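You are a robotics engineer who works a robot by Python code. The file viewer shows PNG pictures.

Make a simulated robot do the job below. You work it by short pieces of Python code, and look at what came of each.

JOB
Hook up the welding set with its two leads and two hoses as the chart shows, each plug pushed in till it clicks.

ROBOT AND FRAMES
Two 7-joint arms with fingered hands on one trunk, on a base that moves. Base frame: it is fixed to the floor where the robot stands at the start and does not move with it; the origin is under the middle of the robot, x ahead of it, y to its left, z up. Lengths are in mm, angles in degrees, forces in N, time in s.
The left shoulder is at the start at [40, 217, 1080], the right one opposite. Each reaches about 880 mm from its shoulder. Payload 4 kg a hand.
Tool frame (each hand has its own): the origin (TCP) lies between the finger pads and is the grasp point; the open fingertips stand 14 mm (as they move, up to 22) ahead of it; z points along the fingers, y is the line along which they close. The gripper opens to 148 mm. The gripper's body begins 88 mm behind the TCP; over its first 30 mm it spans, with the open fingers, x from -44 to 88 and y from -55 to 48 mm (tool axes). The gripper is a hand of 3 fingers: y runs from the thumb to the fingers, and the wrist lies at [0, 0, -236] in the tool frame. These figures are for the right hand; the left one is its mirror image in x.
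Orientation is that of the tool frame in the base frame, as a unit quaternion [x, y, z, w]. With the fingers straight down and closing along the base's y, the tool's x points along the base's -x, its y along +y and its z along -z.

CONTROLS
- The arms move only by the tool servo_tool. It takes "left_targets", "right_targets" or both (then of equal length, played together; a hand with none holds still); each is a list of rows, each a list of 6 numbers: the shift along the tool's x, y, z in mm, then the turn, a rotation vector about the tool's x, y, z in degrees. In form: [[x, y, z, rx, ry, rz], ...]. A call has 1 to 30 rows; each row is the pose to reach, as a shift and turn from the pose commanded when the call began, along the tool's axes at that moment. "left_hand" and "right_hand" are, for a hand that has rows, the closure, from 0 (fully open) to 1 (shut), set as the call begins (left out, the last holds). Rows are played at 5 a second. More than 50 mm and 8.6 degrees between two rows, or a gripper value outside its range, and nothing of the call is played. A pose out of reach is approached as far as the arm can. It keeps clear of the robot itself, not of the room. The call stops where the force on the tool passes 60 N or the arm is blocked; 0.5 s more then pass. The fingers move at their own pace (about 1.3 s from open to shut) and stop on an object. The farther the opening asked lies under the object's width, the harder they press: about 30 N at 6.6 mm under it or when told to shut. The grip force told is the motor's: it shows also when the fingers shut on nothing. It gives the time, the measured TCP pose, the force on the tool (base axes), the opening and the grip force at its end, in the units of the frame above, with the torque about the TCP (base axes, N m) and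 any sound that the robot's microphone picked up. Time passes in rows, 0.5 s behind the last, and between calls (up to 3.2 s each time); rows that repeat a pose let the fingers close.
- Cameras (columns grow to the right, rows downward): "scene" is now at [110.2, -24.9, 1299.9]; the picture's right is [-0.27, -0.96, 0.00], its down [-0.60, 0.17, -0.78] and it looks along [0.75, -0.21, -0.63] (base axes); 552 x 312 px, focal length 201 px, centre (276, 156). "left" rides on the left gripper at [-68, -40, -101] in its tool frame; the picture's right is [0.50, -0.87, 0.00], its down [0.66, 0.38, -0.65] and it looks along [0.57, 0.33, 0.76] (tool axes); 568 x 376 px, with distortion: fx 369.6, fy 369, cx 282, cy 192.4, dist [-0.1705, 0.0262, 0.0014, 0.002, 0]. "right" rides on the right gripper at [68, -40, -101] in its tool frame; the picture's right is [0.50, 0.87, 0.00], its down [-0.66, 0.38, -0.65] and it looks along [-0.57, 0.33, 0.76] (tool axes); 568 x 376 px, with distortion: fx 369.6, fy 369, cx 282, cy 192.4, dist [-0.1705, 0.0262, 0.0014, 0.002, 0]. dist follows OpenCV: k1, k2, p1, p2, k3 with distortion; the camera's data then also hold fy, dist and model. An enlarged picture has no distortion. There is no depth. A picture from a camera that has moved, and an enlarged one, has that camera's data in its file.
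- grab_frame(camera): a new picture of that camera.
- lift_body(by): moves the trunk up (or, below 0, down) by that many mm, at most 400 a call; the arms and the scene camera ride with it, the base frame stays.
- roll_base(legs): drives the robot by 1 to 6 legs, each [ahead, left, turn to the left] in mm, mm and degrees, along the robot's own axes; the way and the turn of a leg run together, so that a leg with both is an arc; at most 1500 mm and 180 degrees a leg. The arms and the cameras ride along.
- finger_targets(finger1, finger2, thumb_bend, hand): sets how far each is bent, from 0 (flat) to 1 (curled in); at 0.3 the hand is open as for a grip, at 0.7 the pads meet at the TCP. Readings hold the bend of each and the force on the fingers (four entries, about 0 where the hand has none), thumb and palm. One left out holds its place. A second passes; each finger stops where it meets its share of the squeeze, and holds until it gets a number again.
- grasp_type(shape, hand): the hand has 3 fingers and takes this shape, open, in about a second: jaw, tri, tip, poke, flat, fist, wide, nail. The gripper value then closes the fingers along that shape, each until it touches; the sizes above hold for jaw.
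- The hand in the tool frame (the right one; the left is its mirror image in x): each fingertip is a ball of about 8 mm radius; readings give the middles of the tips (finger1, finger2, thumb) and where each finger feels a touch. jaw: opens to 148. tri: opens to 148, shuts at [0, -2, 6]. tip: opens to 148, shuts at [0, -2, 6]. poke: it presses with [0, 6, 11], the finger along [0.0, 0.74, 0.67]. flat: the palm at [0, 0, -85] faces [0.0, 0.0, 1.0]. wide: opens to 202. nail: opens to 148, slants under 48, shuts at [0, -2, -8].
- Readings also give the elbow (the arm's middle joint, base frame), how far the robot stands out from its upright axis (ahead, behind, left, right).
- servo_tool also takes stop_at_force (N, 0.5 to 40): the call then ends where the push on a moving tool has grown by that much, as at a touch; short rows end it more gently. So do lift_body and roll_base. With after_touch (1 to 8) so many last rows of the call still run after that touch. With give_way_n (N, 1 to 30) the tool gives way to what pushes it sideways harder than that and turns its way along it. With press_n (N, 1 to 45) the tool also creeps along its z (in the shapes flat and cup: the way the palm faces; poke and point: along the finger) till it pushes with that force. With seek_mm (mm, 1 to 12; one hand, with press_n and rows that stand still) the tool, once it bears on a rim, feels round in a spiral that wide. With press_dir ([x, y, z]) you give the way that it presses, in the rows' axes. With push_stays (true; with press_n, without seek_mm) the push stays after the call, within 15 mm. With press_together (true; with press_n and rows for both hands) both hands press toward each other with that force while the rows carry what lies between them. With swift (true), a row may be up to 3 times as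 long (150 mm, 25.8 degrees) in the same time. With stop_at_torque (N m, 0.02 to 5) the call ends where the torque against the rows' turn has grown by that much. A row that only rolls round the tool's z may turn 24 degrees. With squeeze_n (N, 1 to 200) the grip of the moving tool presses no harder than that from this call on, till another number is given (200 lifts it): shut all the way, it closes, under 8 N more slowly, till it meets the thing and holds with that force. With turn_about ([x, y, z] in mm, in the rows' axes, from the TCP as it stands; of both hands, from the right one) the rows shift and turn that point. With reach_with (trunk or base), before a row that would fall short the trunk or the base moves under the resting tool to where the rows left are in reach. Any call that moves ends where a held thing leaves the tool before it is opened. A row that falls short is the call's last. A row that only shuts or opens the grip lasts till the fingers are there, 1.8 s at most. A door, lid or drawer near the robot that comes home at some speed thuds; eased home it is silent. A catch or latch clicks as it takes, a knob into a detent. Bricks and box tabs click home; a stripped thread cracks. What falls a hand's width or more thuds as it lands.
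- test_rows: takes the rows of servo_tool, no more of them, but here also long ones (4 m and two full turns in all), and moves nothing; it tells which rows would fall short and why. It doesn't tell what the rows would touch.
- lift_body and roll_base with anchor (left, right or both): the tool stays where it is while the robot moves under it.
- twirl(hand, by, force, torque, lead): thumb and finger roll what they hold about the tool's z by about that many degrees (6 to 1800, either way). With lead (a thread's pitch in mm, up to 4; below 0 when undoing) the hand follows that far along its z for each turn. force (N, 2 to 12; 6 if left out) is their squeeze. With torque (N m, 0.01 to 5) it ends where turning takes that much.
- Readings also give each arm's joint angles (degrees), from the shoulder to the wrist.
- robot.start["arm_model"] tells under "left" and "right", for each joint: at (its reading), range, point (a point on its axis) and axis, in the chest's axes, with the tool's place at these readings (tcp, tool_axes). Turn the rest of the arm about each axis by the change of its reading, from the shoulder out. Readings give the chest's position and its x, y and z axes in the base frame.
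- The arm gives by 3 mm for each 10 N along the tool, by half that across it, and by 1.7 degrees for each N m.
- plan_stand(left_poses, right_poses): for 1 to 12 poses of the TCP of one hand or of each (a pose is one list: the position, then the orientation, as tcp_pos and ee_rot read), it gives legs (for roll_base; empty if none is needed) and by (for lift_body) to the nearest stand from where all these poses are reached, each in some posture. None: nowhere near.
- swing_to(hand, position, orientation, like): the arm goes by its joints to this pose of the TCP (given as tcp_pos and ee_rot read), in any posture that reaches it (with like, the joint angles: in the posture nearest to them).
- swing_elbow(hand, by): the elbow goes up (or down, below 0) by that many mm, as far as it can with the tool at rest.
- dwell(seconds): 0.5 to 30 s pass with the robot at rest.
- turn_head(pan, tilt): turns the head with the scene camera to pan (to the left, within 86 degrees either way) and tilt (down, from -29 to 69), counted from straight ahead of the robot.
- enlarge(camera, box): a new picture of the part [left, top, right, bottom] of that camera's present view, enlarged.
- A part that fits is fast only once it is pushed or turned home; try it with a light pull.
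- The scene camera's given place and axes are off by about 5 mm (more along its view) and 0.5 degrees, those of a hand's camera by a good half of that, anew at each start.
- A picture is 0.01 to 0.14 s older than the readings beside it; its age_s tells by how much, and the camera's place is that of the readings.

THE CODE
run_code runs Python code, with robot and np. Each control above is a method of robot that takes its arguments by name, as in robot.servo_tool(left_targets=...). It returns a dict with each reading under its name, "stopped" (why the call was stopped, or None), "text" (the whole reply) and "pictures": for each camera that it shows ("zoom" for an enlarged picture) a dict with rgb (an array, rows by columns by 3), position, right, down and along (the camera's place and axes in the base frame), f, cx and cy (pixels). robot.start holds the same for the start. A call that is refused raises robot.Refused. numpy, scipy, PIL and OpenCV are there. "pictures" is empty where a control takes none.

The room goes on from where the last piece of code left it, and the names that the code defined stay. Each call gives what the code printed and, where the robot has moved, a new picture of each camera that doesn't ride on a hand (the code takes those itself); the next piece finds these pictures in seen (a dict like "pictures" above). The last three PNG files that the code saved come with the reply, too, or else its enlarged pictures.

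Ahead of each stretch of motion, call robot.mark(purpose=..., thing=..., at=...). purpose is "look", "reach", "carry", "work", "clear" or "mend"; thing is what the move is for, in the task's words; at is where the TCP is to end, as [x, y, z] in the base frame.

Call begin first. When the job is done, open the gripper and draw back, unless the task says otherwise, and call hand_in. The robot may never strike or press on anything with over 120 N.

Request:
begin()

```text
The code runs in /workdir/runs/start0.
time_s: 0.0
left_tcp_pos: [489.4, 107.3, 1187.1]
left_ee_rot: [0.0, 1.0, 0.001, -0.001]
left_contact_force: [0.6, 0.7, 0.1]
left_torque: [0.03, -0.05, -0.04]
left_grip_width: 148.0
left_grip_force: 0.0
left_shape: jaw
left_bend: [0.3, 0.3, 0.3]
left_finger forces: [0.1, 0.0, 0.0, 0.0, 0.0, 0.0]
left_fingertips: [[-70.8, 41.2, 6.0], [71.3, 40.9, 6.2], [0.6, -82.2, 6.9]]
left_joint angles: [135.8, 16.4, -106.6, 66.4, -98.7, 133.8, -90.3]
left_elbow: [295.1, 294.3, 1329.0]
right_tcp_pos: [365.4, -268.8, 1236.4]
right_ee_rot: [0.0, 1.0, 0.0, 0.001]
right_contact_force: [-0.7, -0.5, 0.3]
right_torque: [0.03, 0.01, 0.01]
right_grip_width: 147.9
right_grip_force: 0.1
right_shape: jaw
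right_bend: [0.3, 0.3, 0.3]
right_finger forces: [0.0, 0.0, 0.0, 0.0, 0.0, 0.0]
right_fingertips: [[71.4, 41.0, 6.1], [-70.6, 40.9, 6.7], [0.2, -81.7, 5.6]]
right_joint angles: [-12.8, 146.5, 43.0, 87.5, -81.5, 130.3, 76.9]
right_elbow: [134.7, -399.3, 1384.0]
trunk travel left (down, up): [-250.0, 256.0]
robot x, y, heading: [-0.4, -1.3, 0.2]
stands out: [584.0, 276.0, 369.0, 484.0]
chest position: [3.3, -0.8, 1080.4]
chest axes: [[1.0, 0.0, -0.0037], [0.0, 1.0, 0.0007], [0.0037, -0.0007, 1.0]]
head pan, tilt: [-15.7, 38.7]
at 0 s; pictures: scene
```

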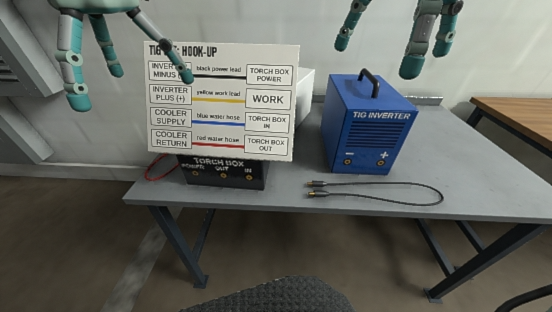

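```python
import numpy as np, cv2
from PIL import Image
print(robot.start.keys())
print({k:v for k,v in robot.start['pictures']['scene'].items() if k!='rgb'})
print(robot.start['arm_model'])
def save(p,name,scale=1):
    im=Image.fromarray(p['rgb'])
    if scale!=1: im=im.resize((int(im.width*scale),int(im.height*scale)),Image.LANCZOS)
    im.save(name)
r=robot.enlarge(camera='scene',box=[130,30,320,200]); save(r['pictures']['zoom'],'z1.png')
print({k:v for k,v in r['pictures']['zoom'].items() if k!='rgb'}, r['pictures']['zoom']['rgb'].shape)
r=robot.grab_frame(camera='left'); save(r['pictures']['left'],'l.png',1.5)
r=robot.grab_frame(camera='right'); save(r['pictures']['right'],'r.png',1.5)
print({k:v for k,v in r['pictures']['right'].items() if k!='rgb'})
```

```text
dict_keys(['stopped', 'text', 'time_s', 'left_tcp_pos', 'left_ee_rot', 'left_contact_force', 'left_torque', 'left_grip_width', 'left_grip_force', 'left_shape', 'left_bend', 'left_finger forces', 'left_fingertips', 'left_joint angles', 'left_elbow', 'right_tcp_pos', 'right_ee_rot', 'right_contact_force', 'right_torque', 'right_grip_width', 'right_grip_force', 'right_shape', 'right_bend', 'right_finger forces', 'right_fingertips', 'right_joint angles', 'right_elbow', 'trunk travel left (down, up)', 'robot x, y, heading', 'stands out', 'chest position', 'chest axes', 'head pan, tilt', 'pictures', 'arm_model'])
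{'position': array([ 110.2,  -24.9, 1299.9]), 'right': array([-2.706e-01, -9.627e-01,  3.000e-04]), 'down': array([-0.6045,  0.1696, -0.7784]), 'along': array([ 0.7493, -0.2108, -0.6278]), 'f': 201.1, 'cx': 276.0, 'cy': 156.0, 'age_s': 0.048}
{'left': {'at': [135.76, 16.45, -106.59, 66.39, -98.66, 133.8, -90.31], 'range': [[-66.0, 170.0], [-23.0, 147.0], [-147.0, 147.0], [2.0, 144.0], [-164.0, 164.0], [-164.0, 164.0], [-172.0, 172.0]], 'point': [[36.0, 147.2, 0.9], [36.0, 217.3, 0.8], [109.0, 248.4, 76.3], [291.3, 293.3, 252.5], [360.7, 247.4, 295.8], [479.3, 109.8, 347.5], [479.7, 109.7, 292.5]], 'axis': [[0.0, -1.0, 0.0007], [-0.719, 0.0005, 0.695], [-0.6666, -0.2836, -0.6894], [0.6329, 0.2733, -0.7244], [-0.6279, 0.7286, -0.2736], [-0.0087, 0.8664, 0.4993], [-0.0064, 0.001, 1.0]], 'slides': [False, False, False, False, False, False, False], 'tcp': [480.8, 109.5, 111.8], 'tool_axes': [[-1.0, -0.0009, -0.0064], [-0.0009, 1.0, -0.001], [0.0064, -0.001, -1.0]]}, 'right': {'at': [-12.83, 146.46, 42.96, 87.54, -81.52, 130.32, 76.94], 'range': [[-66.0, 170.0], [-23.0, 147.0], [-147.0, 147.0], [2.0, 144.0], [-164.0, 164.0], [-164.0, 164.0], [-172.0, 172.0]], 'point': [[36.0, -145.6, 1.1], [36.0, -215.8, 1.1], [55.9, -276.3, 90.3], [126.4, -400.3, 304.6], [202.3, -369.3, 350.2], [354.0, -266.5, 395.9], [354.5, -266.5, 340.9]], 'axis': [[0.0, -1.0, 0.0007], [-0.9759, 0.0002, 0.2184], [0.182, -0.552, 0.8138], [-0.5768, 0.6103, 0.543], [0.8035, 0.544, 0.242], [0.2017, 0.8432, -0.4983], [0.0086, 0.0002, -1.0]], 'slides': [False, False, False, False, False, False, False], 'tcp': [356.0, -266.5, 160.3], 'tool_axes': [[-1.0, 0.002, -0.0086], [0.002, 1.0, 0.0002], [0.0086, 0.0002, -1.0]]}}
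{'position': array([ 110.2,  -24.9, 1299.9]), 'right': array([-2.706e-01, -9.627e-01,  3.000e-04]), 'down': array([-0.6045,  0.1696, -0.7784]), 'along': array([ 0.7493, -0.2108, -0.6278]), 'f': 369.0, 'cx': 369.6, 'cy': 231.2, 'age_s': 0.048} (312, 552, 3)
{'position': array([ 296.4, -308.9, 1337.9]), 'right': array([-4.986e-01,  8.667e-01,  3.000e-04]), 'down': array([0.6547, 0.3764, 0.6555]), 'along': array([ 0.568 ,  0.3271, -0.7553]), 'f': 369.6, 'cx': 282.0, 'cy': 192.4, 'fy': 369.0, 'dist': array([-0.1705,  0.0262,  0.0014,  0.002 ,  0.    ]), 'model': 'radial', 'age_s': 0.032}
at 0 s; pictures: z1.png, l.png, r.png
```

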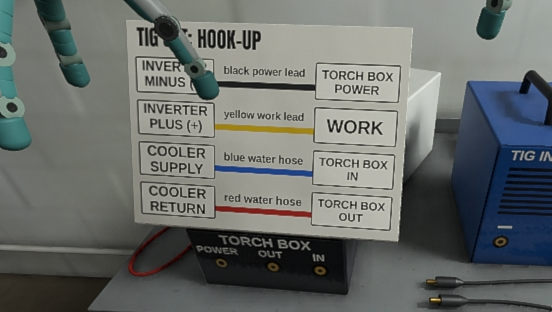

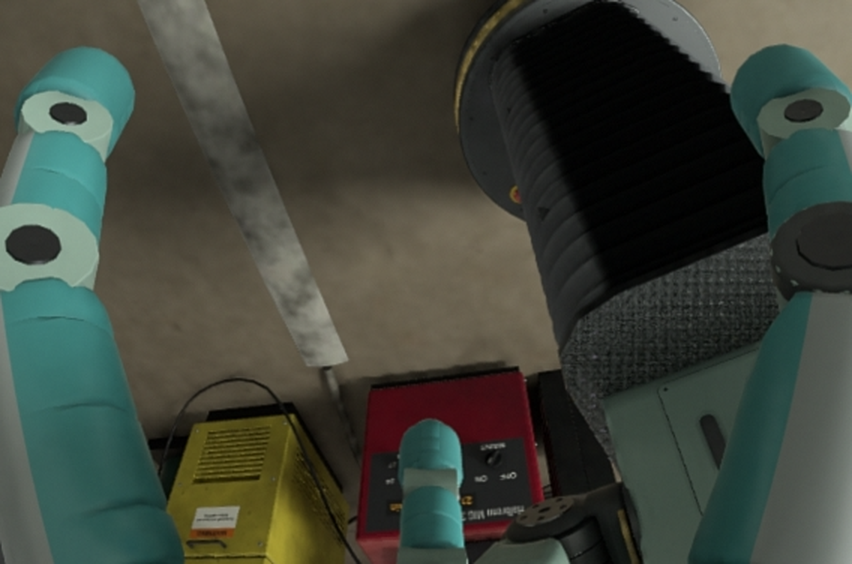

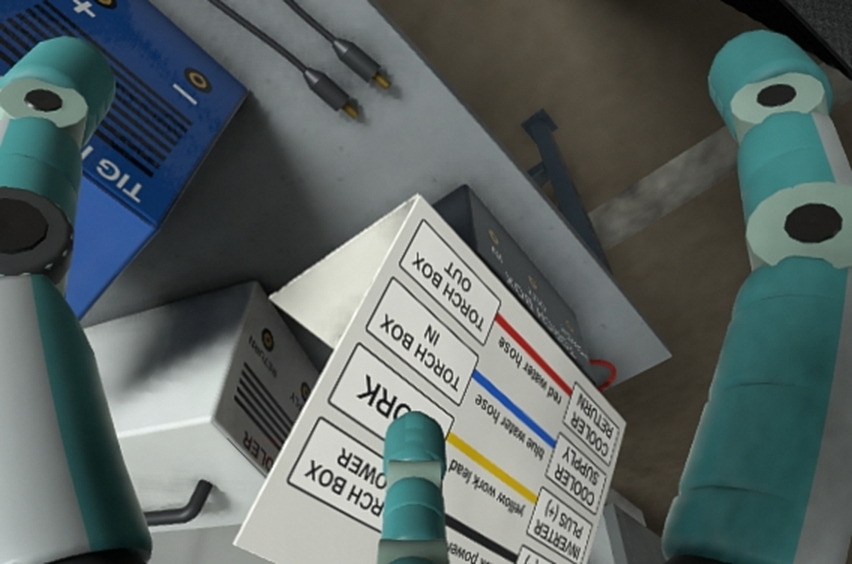

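```python
def zoom(box,name,cam='scene',scale=2):
    r=robot.enlarge(camera=cam,box=box); p=r['pictures']['zoom']; save(p,name,scale); return p
p1=zoom([120,120,300,220],'z1.png')
p2=zoom([280,60,460,220],'z2.png')
p3=zoom([0,0,552,312],'z3.png')
```

```text
at 0 s; pictures: z1.png, z2.png, z3.png
```

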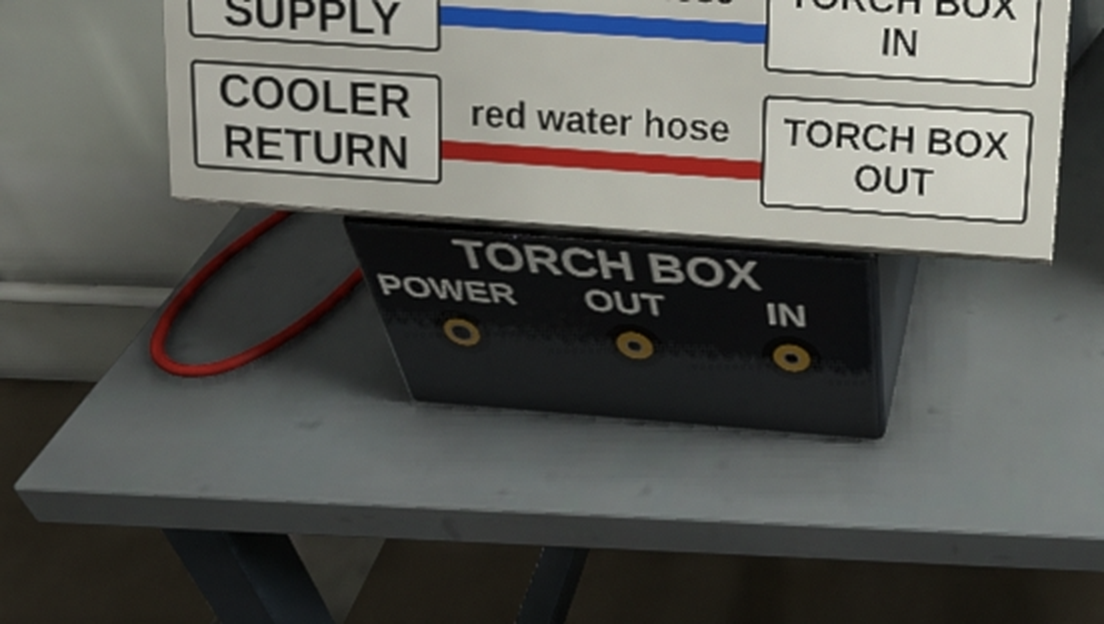

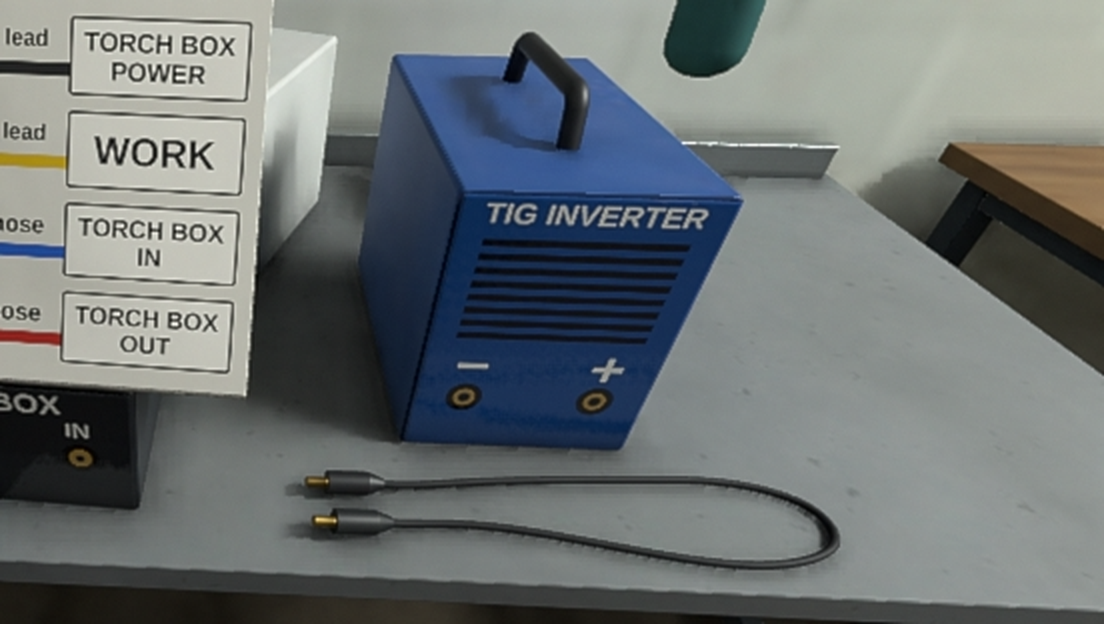

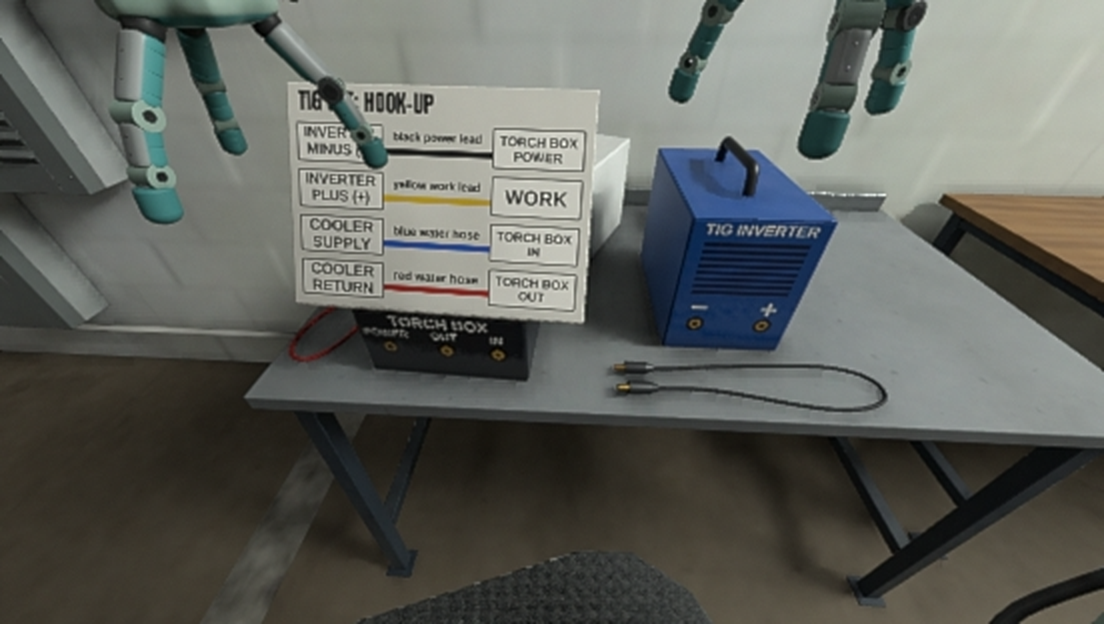

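```python
from scipy.spatial.transform import Rotation as R
def ray(p,u,v):
    f=p['f']; fy=p.get('fy',f)
    x=(u-p['cx'])/f; y=(v-p['cy'])/fy
    if 'dist' in p and p['dist'] is not None:
        K=np.array([[f,0,p['cx']],[0,fy,p['cy']],[0,0,1.]])
        q=cv2.undistortPointsIter(np.array([[[u,v]]],float),K,np.array(p['dist'],float),None,None,(cv2.TERM_CRITERIA_COUNT|cv2.TERM_CRITERIA_EPS,100,1e-9))[0,0]
        x,y=q
    d=np.array(p['along'])+x*np.array(p['right'])+y*np.array(p['down'])
    return np.array(p['position'],float), d/np.linalg.norm(d)
def proj(p,X):
    d=np.array(X,float)-p['position']
    z=d@p['along']; x=d@p['right']/z; y=d@p['down']/z
    if 'dist' in p and p['dist'] is not None:
        k1,k2,p1,p2,k3=p['dist']; r2=x*x+y*y; s=1+k1*r2+k2*r2*r2+k3*r2**3
        x,y=x*s+2*p1*x*y+p2*(r2+2*x*x), y*s+p1*(r2+2*y*y)+2*p2*x*y
    return np.array([p['cx']+p['f']*x,p['cy']+p.get('fy',p['f'])*y])
def onz(p,u,v,z):
    o,d=ray(p,u,v); return o+d*(z-o[2])/d[2]
def onplane(p,u,v,P,n):
    o,d=ray(p,u,v); n=np.array(n,float); return o+d*((np.array(P)-o)@n)/(d@n)
def tri(*obs):
    A=np.zeros((3,3)); b=np.zeros(3); rs=[]
    for p,u,v in obs:
        o,d=ray(p,u,v); M=np.eye(3)-np.outer(d,d); A+=M; b+=M@o; rs.append((o,M))
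    X=np.linalg.solve(A,b)
    return X.round(1),[round(float(np.linalg.norm(M@(X-o))),1) for o,M in rs]
np.set_printoptions(suppress=True,precision=3,linewidth=150)
R0=robot.grab_frame(camera='right')['pictures']['right']
pr1=zoom([60,0,300,160],'z1.png','right')
pr2=zoom([60,160,300,320],'z2.png','right')
pr3=zoom([240,100,480,260],'z3.png','right')
print(pr1['rgb'].shape)
```

```text
(377, 568, 3)
at 0 s; pictures: z1.png, z2.png, z3.png
```

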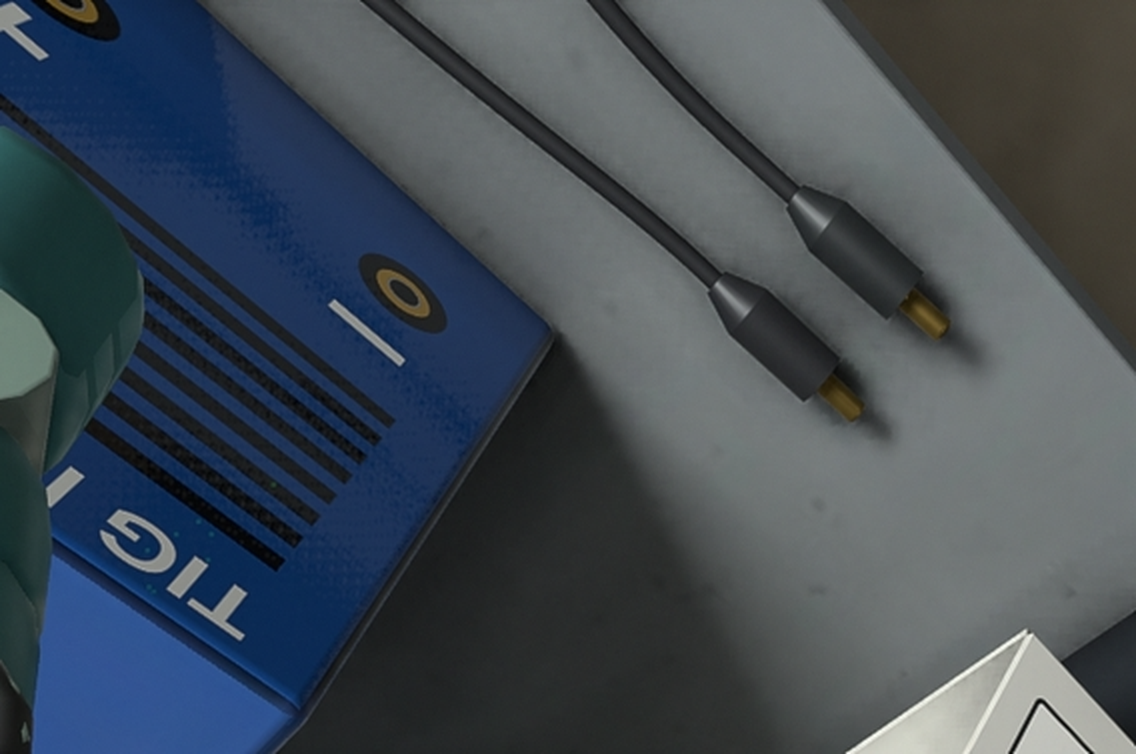

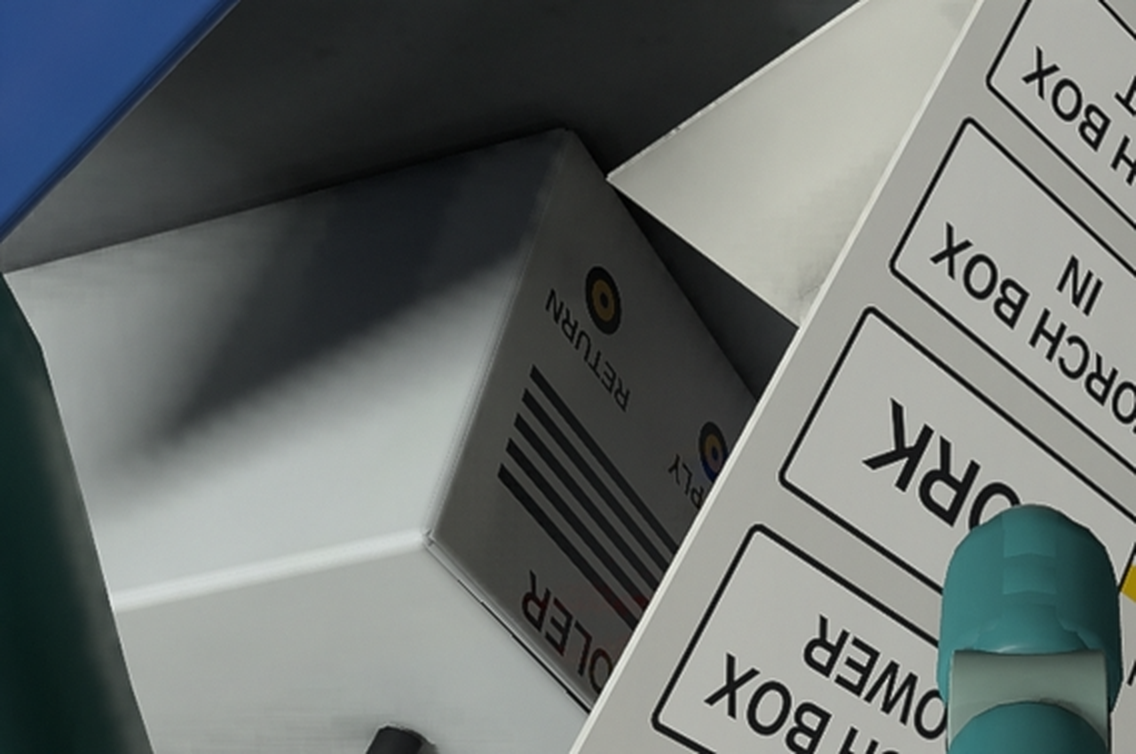

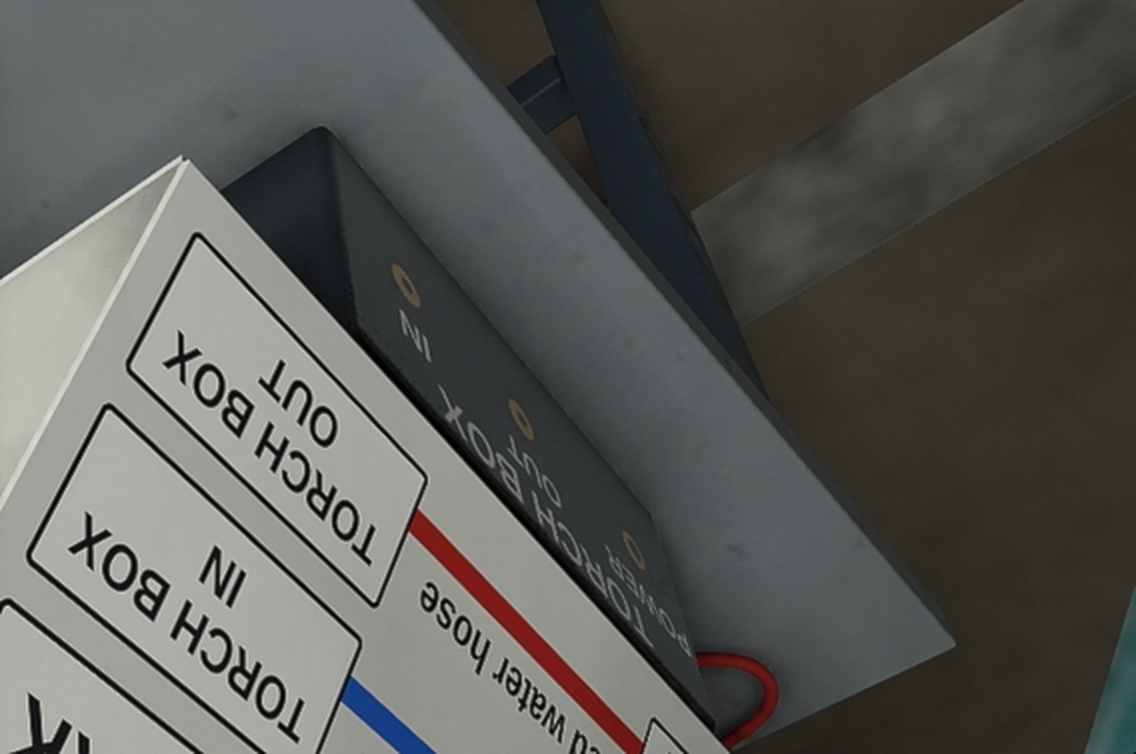

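```python
def O(p,U,V,s=2): return (p,(U+0.5)/s-0.5,(V+0.5)/s-0.5)
pts={'minus':(O(p2,463,397),O(pr1,402,292)),'invcorner':(O(p2,402,440),O(pr1,555,331)),'tipfar':(O(p2,307,482),O(pr1,855,413)),'tipnear':(O(p2,314,521),O(pr1,941,330)),
'IN':(O(p1,791,357),O(pr3,406,285)),'OUT':(O(p1,634,345),O(pr3,521,419)),'POWER':(O(p1,461,331),O(pr3,633,549)),'tbcorner':(O(p1,884,437),O(pr3,323,127)),
'table':(O(p1,16,487),O(pr3,955,645)),'chartLR':(O(p1,1053,260),O(pr3,185,158)),'invtop':(O(p2,462,193),O(pr1,300,710))}
for k,v in pts.items(): print(k,*tri(*v))
```

```text
minus [ 547.8 -403.3  850.8] [2.4, 2.4]
invcorner [ 561.6 -361.5  796.7] [2.4, 2.4]
tipfar [ 531.9 -253.5  802.4] [1.7, 1.7]
tipnear [ 486.3 -240.3  806.9] [1.8, 1.8]
IN [563.5 -66.1 850.6] [2.9, 2.9]
OUT [594.7  10.5 849.7] [3.0, 3.0]
POWER [629.9  96.9 849. ] [3.6, 3.6]
tbcorner [ 548.  -108.5  794.7] [1.8, 1.8]
table [645.8 336.7 783.5] [3.3, 3.3]
chartLR [ 515.3 -186.4  928.4] [2.1, 2.1]
invtop [ 561.2 -361.9 1043.9] [2.4, 2.4]
at 0 s; pictures: none, as the robot has not moved
```

```python
ZT=795
for n,o in {'tableFL':O(p1,16,487),'tableF2':O(p1,1100,540),'tableF3':O(p2,1100,598),'tableF4':O(p3,1100,437),'tableBR':O(p2,828,178),'tableR':O(p2,1100,370),'tableL':O(p1,235,207),
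 'tbL':O(p1,413,400),'tbR':O(p1,884,437),'invL':O(p2,402,440),'invR':O(p2,623,448),'invBL':O(p2,359,262),'red':O(p1,160,360),'red2':O(p1,290,213),'red3':O(p1,360,272),'blackloop':O(p2,836,540),'coolerFR':O(pr2,567,128),'coolerBR':O(pr2,5,272)}.items():
    print(n,onz(*o,ZT).round(0))
print('chartTR',tri(O(p3,599,90),O(R0,235,543,1.5)))
print('chartLL',tri(O(p3,296,303),O(R0,626,421,1.5)))
print('coolerTopBR', tri(O(p2,336,38),O(R0,80,330,1.5)))
```

```text
tableFL [638. 332. 795.]
tableF2 [ 455. -196.  795.]
tableF3 [ 266. -789.  795.]
tableF4 [ 223. -879.  795.]
tableBR [  904. -1242.   795.]
tableR [  465. -1107.   795.]
tableL [863. 262. 795.]
tbL [647. 138. 795.]
tbR [ 550. -108.  795.]
invL [ 566. -362.  795.]
invR [ 501. -552.  795.]
invBL [ 871. -463.  795.]
red [719. 280. 795.]
red2 [846. 226. 795.]
red3 [770. 176. 795.]
blackloop [ 364. -646.  795.]
coolerFR [ 802. -270.  795.]
coolerBR [1026. -477.  795.]
chartTR (array([ 655.2, -241.8, 1194.7]), [3.2, 3.2])
chartLL (array([677.1, 215.8, 925.8]), [4.5, 4.5])
coolerTopBR (array([ 683.4, -355.6, 1094. ]), [51.0, 51.0])
at 0 s; pictures: none, as the robot has not moved
```

```python
robot.mark(purpose='look',thing='room left of the table',at=[489,107,1187])
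r=robot.turn_head(pan=35,tilt=35)
print(r['text'])
pL=zoom([0,0,552,312],'z1.png')
```

```text
time_s: 1.6
left_tcp_pos: [489.7, 107.5, 1187.0]
left_ee_rot: [0.0, 1.0, 0.002, -0.001]
left_contact_force: [0.0, 0.1, 0.7]
left_torque: [-0.02, 0.01, 0.0]
left_grip_width: 148.0
left_grip_force: 0.1
left_shape: jaw
left_bend: [0.3, 0.3, 0.3]
left_finger forces: [0.1, 0.0, 0.0, 0.0, 0.0, 0.1]
left_fingertips: [[-70.8, 41.2, 6.0], [71.3, 40.9, 6.2], [0.6, -82.2, 6.9]]
left_joint angles: [135.8, 16.4, -106.7, 66.2, -98.7, 133.9, -90.5]
left_elbow: [295.1, 294.3, 1329.0]
right_tcp_pos: [365.5, -269.0, 1236.4]
right_ee_rot: [0.0, 1.0, 0.0, 0.0]
right_contact_force: [0.1, -0.2, -0.2]
right_torque: [0.0, 0.0, 0.0]
right_grip_width: 147.9
right_grip_force: 0.1
right_shape: jaw
right_bend: [0.3, 0.3, 0.3]
right_finger forces: [0.0, 0.1, 0.1, 0.1, 0.0, 0.0]
right_fingertips: [[71.4, 41.0, 6.1], [-70.6, 40.9, 6.7], [0.2, -81.7, 5.6]]
right_joint angles: [-12.8, 146.5, 42.9, 87.5, -81.5, 130.4, 76.8]
right_elbow: [134.7, -399.3, 1384.0]
trunk travel left (down, up): [-250.0, 256.0]
robot x, y, heading: [-0.4, -1.3, 0.2]
stands out: [585.0, 276.0, 369.0, 484.0]
chest position: [3.3, -0.7, 1080.4]
chest axes: [[1.0, 0.0, -0.0037], [0.0, 1.0, 0.0007], [0.0037, -0.0007, 1.0]]
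head pan, tilt: [35.1, 35.1]
at 2 s; pictures: scene, z1.png
```

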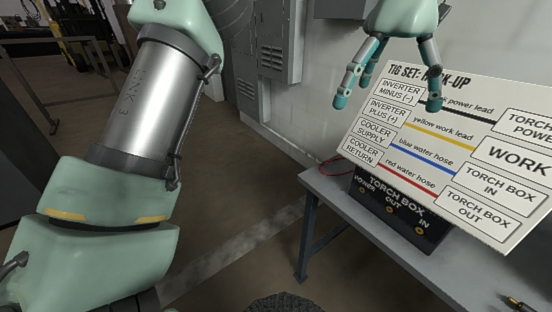

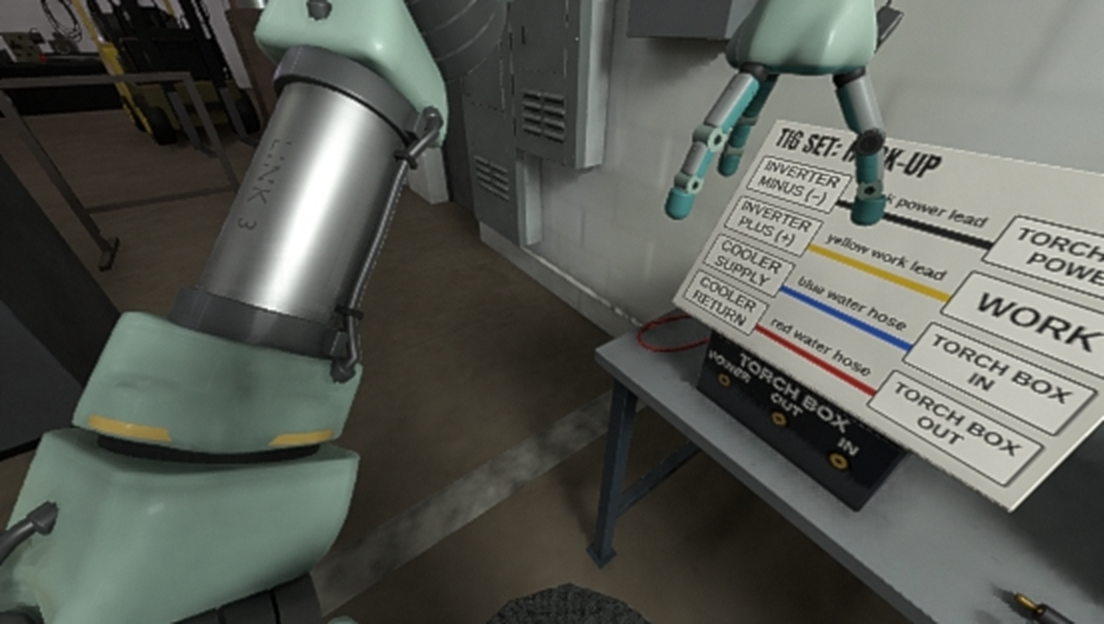

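```python
robot.mark(purpose='look',thing='right end of the table',at=[365,-269,1236])
r=robot.turn_head(pan=-55,tilt=35)
pR=zoom([0,0,552,312],'z1.png')
```

```text
at 4 s; pictures: scene, z1.png
```

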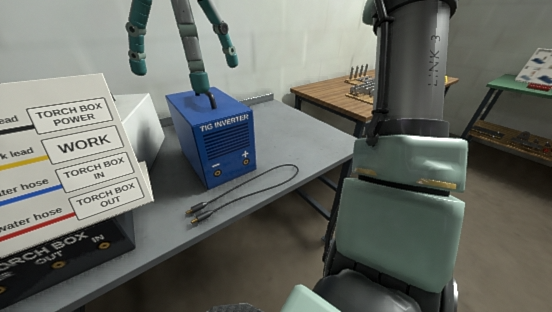

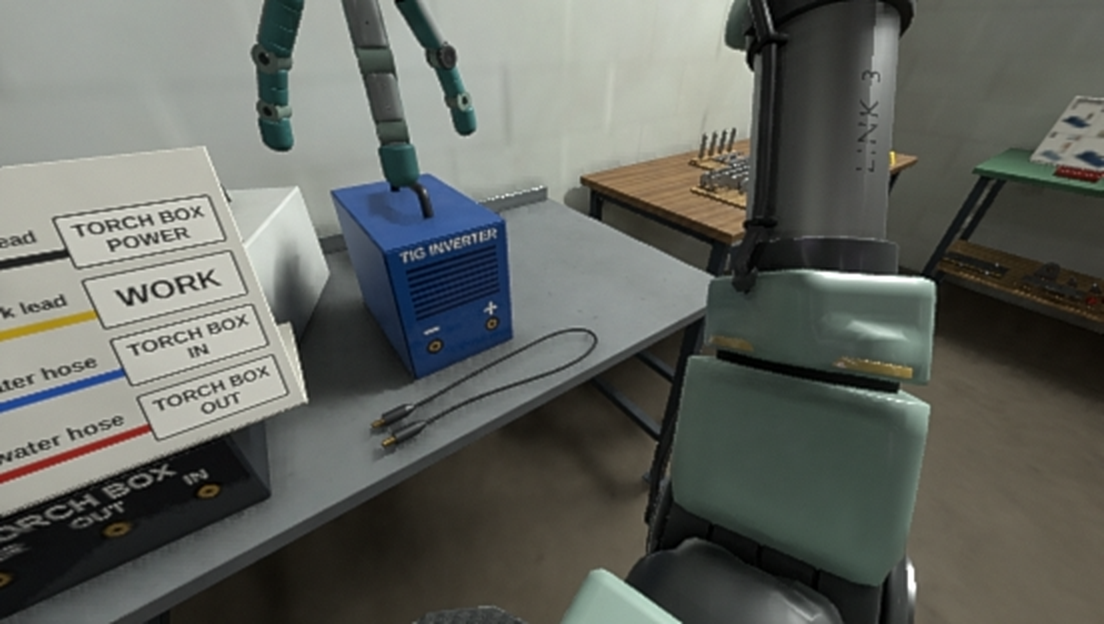

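```python
A=np.array([0.946,-0.324,0]);L=np.array([0.324,0.946,0]);Zv=np.array([0,0,1.])
A/=np.linalg.norm(A);L/=np.linalg.norm(L)
def al(X): return np.array([X@A,X@L,X[2]]).round(1)
def xy(a,l,z=0): return a*A+l*L+z*Zv
for n,o in {'wall1':O(pL,520,265),'wall2':O(pL,612,330),'cab':O(pL,482,240),'pillar':O(pL,440,203),'leg':O(pL,600,560),'dark':O(pL,45,445),'dark2':O(pL,0,460),'frame':O(pL,105,265)}.items():
    X=onz(*o,0); print(n,X.round(0),al(X))
print(al(onz(*O(pL,596,350),795)))
```

```text
wall1 [1941. 1618.    0.] [1311.9 2159.6    0. ]
wall2 [1659.  766.    0.] [1321.5 1262.7    0. ]
cab [2084. 2102.    0.] [1290.6 2664.     0. ]
pillar [2447. 2967.    0.] [1353.4 3600.1    0. ]
leg [637. 259.   0.] [518.4 450.9   0. ]
dark [-232. 2213.    0.] [-936.3 2018.6    0. ]
dark2 [-343. 2257.    0.] [-1055.7  2024.1     0. ]
frame [ 329. 3937.    0.] [-964.5 3831.4    0. ]
[495.3 514.5 795. ]
at 4 s; pictures: none, as the robot has not moved
```

```python
last=None
def base():
    return np.array(last['robot x, y, heading'],float)
def leg_to(b0,x,y,h):
    th=np.radians(((h-b0[2]+180)%360)-180); h0=np.radians(b0[2])
    d=np.array([x-b0[0],y-b0[1]]); d=np.array([[np.cos(h0),np.sin(h0)],[-np.sin(h0),np.cos(h0)]])@d
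    if abs(th)<1e-6: u=d
    else:
        V=np.array([[np.sin(th),-(1-np.cos(th))],[1-np.cos(th),np.sin(th)]])/th; u=np.linalg.solve(V,d)
    return [float(u[0]),float(u[1]),float(np.degrees(th))]
def show(r,keys=('stopped','time_s','robot x, y, heading','left_tcp_pos','right_tcp_pos')):
    print({k:r.get(k) for k in keys})
robot.mark(purpose='look',thing='hoses and work lead behind the chart',at=[1000,150,1340])
last=robot.lift_body(by=150); show(last)
lg=leg_to(base(),300,680,-45); print(lg)
last=robot.roll_base(legs=[lg]); show(last)
last=robot.turn_head(pan=0,tilt=45)
```

```text
{'stopped': None, 'time_s': 6.2, 'robot x, y, heading': [-0.4, -1.3, 0.2], 'left_tcp_pos': [492.0, 107.1, 1335.2], 'right_tcp_pos': [364.8, -269.1, 1383.4]}
[18.58866912971111, 764.0251868909178, -45.19999999999999]
{'stopped': None, 'time_s': 11.2, 'robot x, y, heading': [300.1, 669.7, -45.6], 'left_tcp_pos': [721.3, 395.3, 1336.9], 'right_tcp_pos': [363.6, 218.9, 1385.4]}
at 13 s; pictures: scene
```

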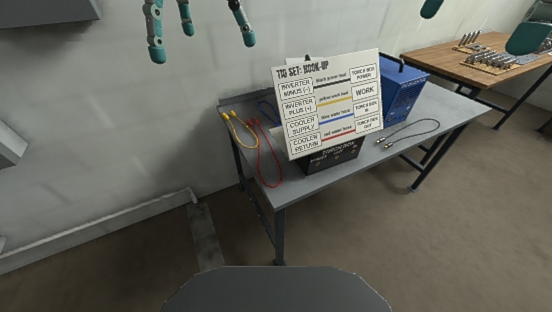

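```python
pA=zoom([200,60,360,200],'z1.png')
pA2=zoom([270,60,450,190],'z2.png')
```

```text
at 13 s; pictures: z1.png, z2.png
```

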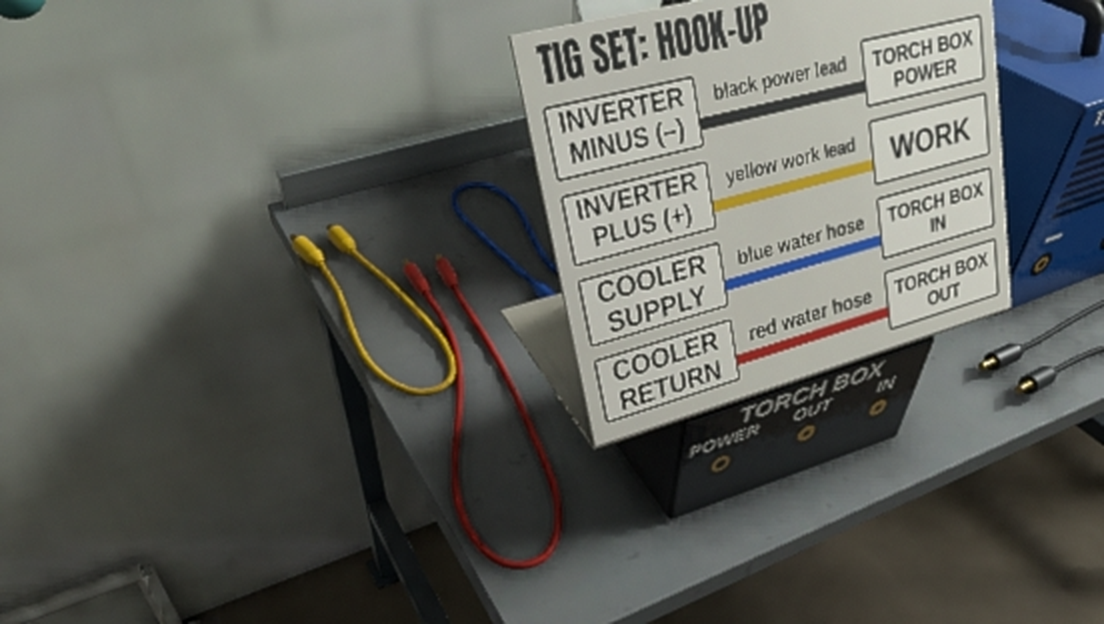

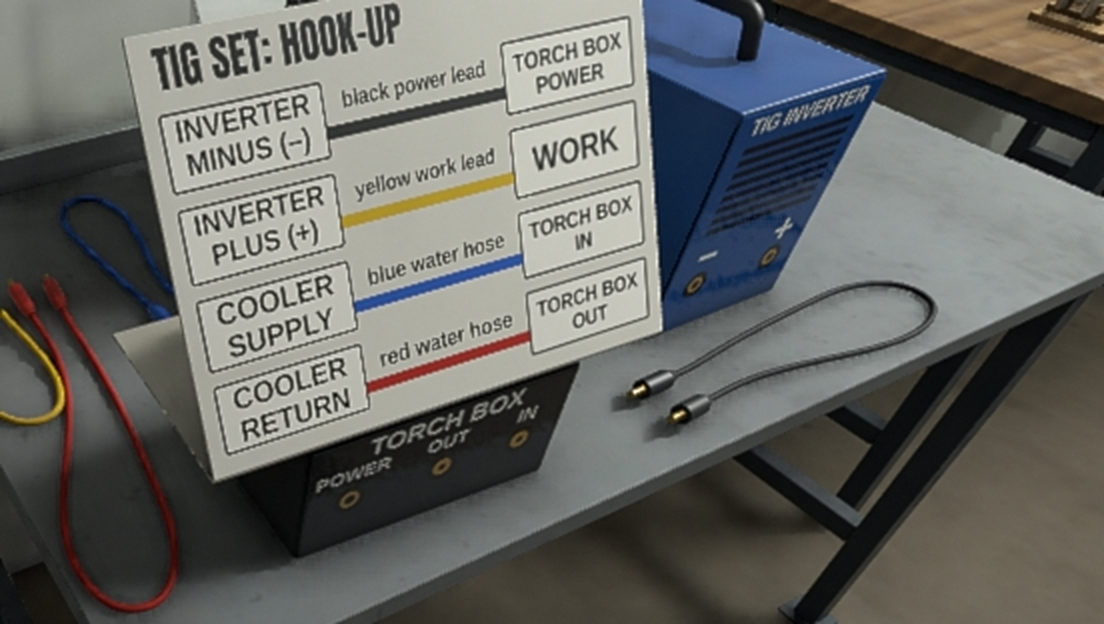

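```python
T=xy(850,930)
lg=leg_to(base(),T[0],T[1],-105); print(lg)
robot.mark(purpose='look',thing='cooler, hoses and WORK socket',at=[1080,100,1337])
last=robot.roll_base(legs=[lg]); show(last)
pB=zoom([150,30,420,220],'z1.png')
```

```text
[280.21902975409057, 797.7188290561522, -59.400000000000006]
{'stopped': None, 'time_s': 18.3, 'robot x, y, heading': [1104.4, 609.9, -104.3], 'left_tcp_pos': [1085.2, 113.2, 1337.8], 'right_tcp_pos': [750.7, 327.1, 1384.6]}
at 18 s; pictures: scene, z1.png
```

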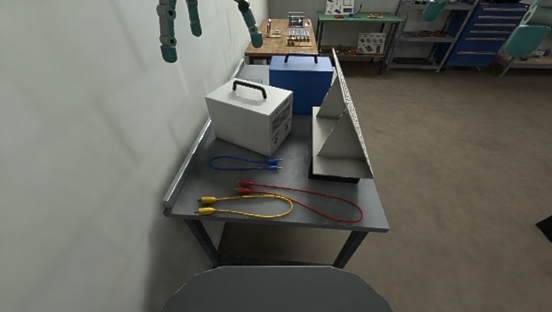

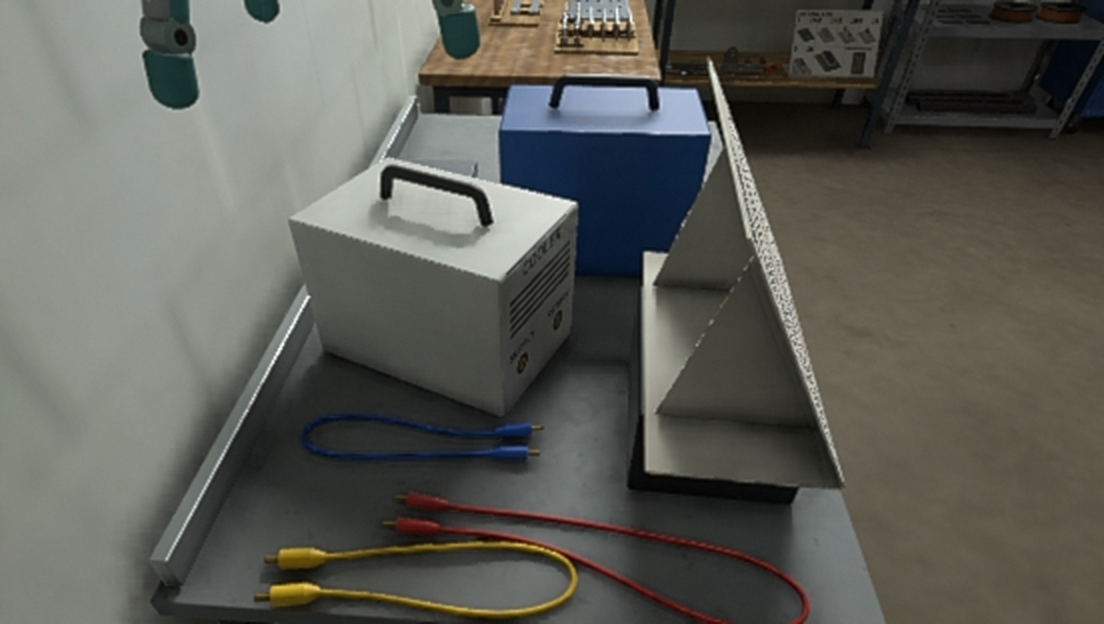

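```python
pB1=zoom([220,45,300,100],'z1.png')
pB2=zoom([240,100,330,180],'z2.png')
pB3=zoom([180,145,380,235],'z3.png')
```

```text
at 18 s; pictures: z1.png, z2.png, z3.png
```

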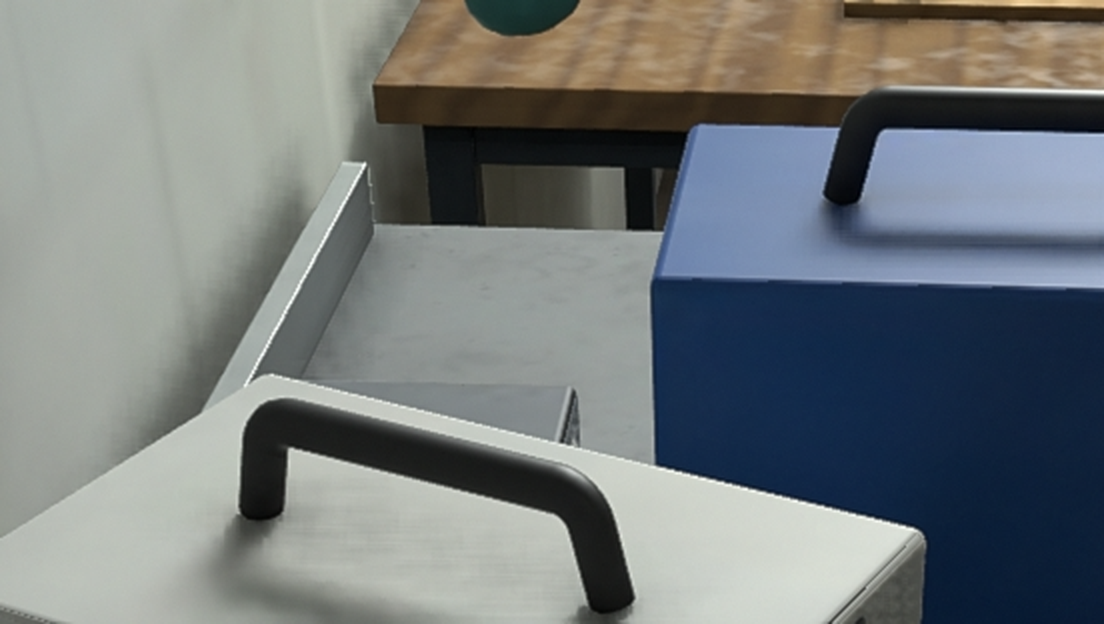

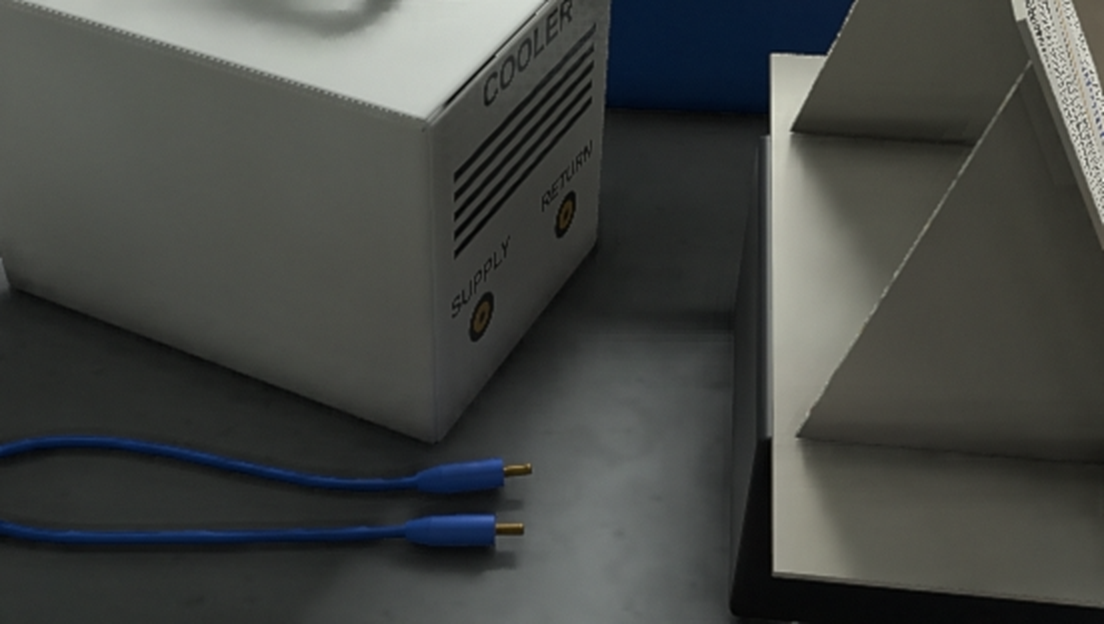

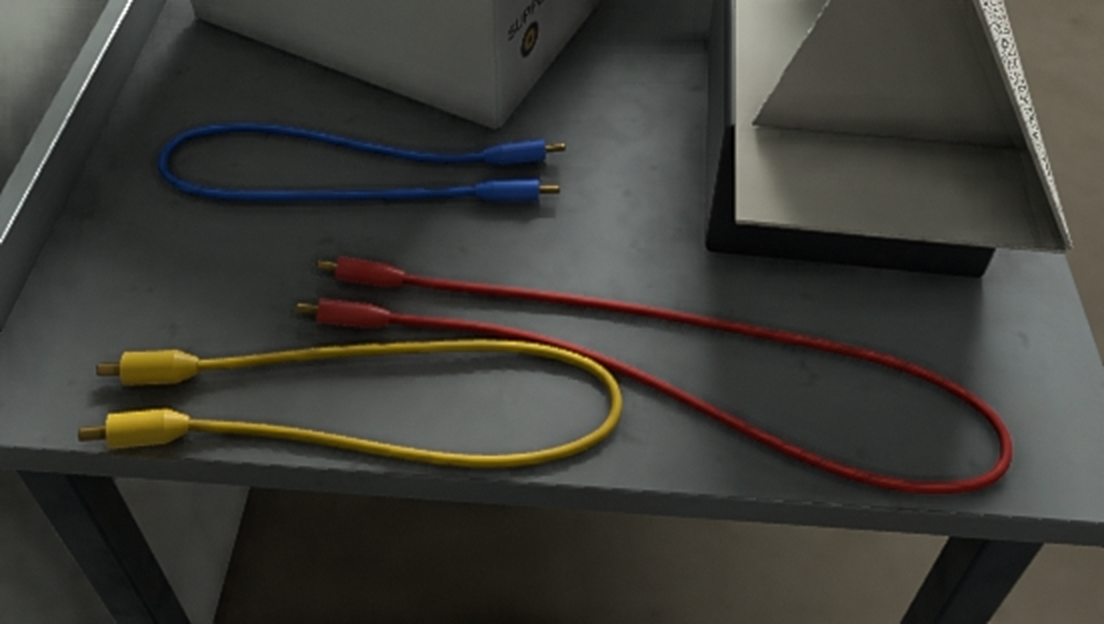

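```python
print('tri')
for k,v in {'RETURN':(O(pB2,565,214),O(pr2,602,299)),'SUPPLY':(O(pB2,481,317),O(pr2,712,452)),'coolerFRbot':(O(pB2,597,245),O(pr2,567,128)),'coolerFRtop':(O(pB1,922,537),O(pr2,428,540)),
 'ytip1':(O(pB3,81,433),O(pA,295,237)),'ytip2':(O(pB3,98,369),O(pA,332,226)),'rtip1':(O(pB3,297,309),O(pA,406,261)),'rtip2':(O(pB3,319,265),O(pA,439,256)),
 'chartbaseBL':(O(pB3,737,222),O(pA,502,311)),'chartFL':(O(pB3,1070,247),O(pA,595,446)),'chartTL':(O(pB,748,238),O(pA,510,35)),'chartTR':(O(pB,710,60),O(p3,599,90)),'chartbaseBR':(O(pB2,771,55),O(pr2,608,178)),
 'POWER':(O(pA,720,463),O(p1,461,331),O(pr3,633,549)),'OUT':(O(pA,806,433),O(p1,634,345),O(pr3,521,419)),'IN':(O(pA,878,408),O(p1,791,357),O(pr3,406,285)),
 'minus':(O(pA2,696,286),O(p2,463,397),O(pr1,402,292)),'plus':(O(pA2,769,256),O(p2,594,402)),'invtopBL':(O(pB1,653,280),O(p2,395,56)),'invtopBR':(O(pB1,692,125),O(p2,588,58)),
 'tbFL':(O(pA,671,516),O(p1,413,400),O(pB3,982,277))}.items():
    X,e=tri(*v); print(k,X,al(X),e)
print('on table')
for n,o in {'coolFL':O(pB2,435,442),'coolBL':O(pB2,10,287),'coolFR':O(pB2,597,245),'tbBL':O(pB3,707,247),'tbFL':O(pB3,982,277),'tbBR':O(pB2,735,330),'edge1':O(pB3,0,448),'edge2':O(pB3,1100,522),'splash':O(pB3,0,335),'splashR':O(pB1,373,225),'front':O(pB3,1100,345)}.items():
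    print(n,al(onz(*o,ZT)))
for z in (860,880,900,925): print('work',z,al(onz(*O(pB1,572,387),z)),al(onz(*O(pB1,310,378),z)))
def poly(p,pts,z): 
    P=np.array([onz(*O(p,*q),z) for q in pts]); return P,np.linalg.norm(np.diff(P,axis=0),axis=1).sum()
for n,pp,pts in [('yellow',pB3,[(190,425),(300,437),(400,455),(490,462),(560,452),(605,430),(617,400),(605,372),(570,355),(490,344),(350,352),(198,364)]),
 ('red',pB3,[(390,319),(470,325),(560,345),(650,385),(760,437),(860,476),(930,487),(985,480),(1006,455),(990,415),(940,380),(850,350),(700,319),(550,297),(405,279)]),
 ('blue',pB3,[(478,191),(350,195),(230,194),(180,186),(164,165),(180,140),(220,128),(280,130),(350,145),(430,158),(484,156)]),
 ('black',p2,[(385,485),(480,481),(600,479),(700,481),(770,492),(820,513),(835,540),(815,558),(760,565),(660,556),(540,533),(460,523),(392,523)])]:
    P,l=poly(pp,pts,ZT+4); print(n,round(l),al(P[0]),al(P[-1]))
```

```text
tri
RETURN [ 828.6 -229.8  859.1] [858.4  51.1 859.1] [0.1, 0.1]
SUPPLY [ 903.5 -148.3  858.7] [902.8 152.5 858.7] [0.4, 0.4]
coolerFRbot [ 794.4 -269.3  800.7] [838.8   2.6 800.7] [1.8, 1.8]
coolerFRtop [ 794.7 -267.5 1017.8] [ 838.5    4.4 1017.8] [0.1, 0.1]
ytip1 [1258.1  105.8  818.7] [1155.9  507.7  818.7] [1.4, 1.4]
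ytip2 [1250.2   55.8  814.3] [1164.7  457.9  814.3] [0.7, 0.7]
rtip1 [1117.4   42.4  816.4] [1043.4  402.2  816.4] [1.0, 1.0]
rtip2 [1098.4    6.   814.3] [1037.2  361.6  814.3] [1.0, 1.0]
chartbaseBL [846.6 135.6 934.3] [757.  402.6 934.3] [0.3, 0.3]
chartFL [668.7 205.9 936.9] [565.9 411.5 936.9] [1.5, 1.5]
chartTL [ 808.   149.9 1198. ] [ 715.8  403.6 1198. ] [0.1, 0.1]
chartTR [ 650.7 -237.9 1196.7] [ 692.7  -14.2 1196.7] [2.1, 2.1]
chartbaseBR [ 689.4 -260.2  931.6] [736.5 -22.8 931.6] [0.1, 0.1]
POWER [622.8  91.7 857.6] [559.5 288.6 857.6] [2.0, 5.0, 4.4]
OUT [589.    7.3 857.2] [554.9 197.8 857.2] [1.7, 4.3, 3.6]
IN [559.  -67.9 856.6] [550.8 116.9 856.6] [1.4, 3.9, 3.2]
minus [ 544.6 -401.6  854.7] [ 645.3 -203.5  854.7] [1.1, 3.1, 2.3]
plus [ 509.2 -504.1  856.4] [ 645.1 -311.9  856.4] [0.8, 0.8]
invtopBL [ 857.4 -459.8 1049.7] [ 960.1 -157.2 1049.7] [1.9, 1.9]
invtopBR [ 795.5 -645.  1050.3] [ 961.6 -352.4 1050.3] [1.5, 1.5]
tbFL [639.  131.5 806. ] [561.9 331.5 806. ] [1.8, 4.4, 2.8]
on table
coolFL [927.  192.7 795. ]
coolBL [1219.8   68.5  795. ]
coolFR [837.4  -3.  795. ]
tbBL [757.5 307.3 795. ]
tbFL [559.3 320.8 795. ]
tbBR [748.   78.8 795. ]
edge1 [1216.9  507.9  795. ]
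edge2 [527.  505.3 795. ]
splash [1253.8  423.2  795. ]
splashR [1262.1 -909.1  795. ]
front [490.9 374.6 795. ]
work 860 [1050.4 -484.3  860. ] [1210.3 -487.4  860. ]
work 880 [1043.2 -438.6  880. ] [1197.6 -441.6  880. ]
work 900 [1036.  -392.9  900. ] [1184.9 -395.8  900. ]
work 925 [1027.  -335.9  925. ] [1169.1 -338.6  925. ]
yellow 604 [1097.8  484.6  799. ] [1106.2  438.6  799. ]
red 876 [982.1 392.2 799. ] [977.2 356.6 799. ]
blue 551 [934.2 267.2 799. ] [933.7 229.1 799. ]
black 761 [ 590.4 -134.   799. ] [ 547.8 -133.8  799. ]
at 18 s; pictures: none, as the robot has not moved
```

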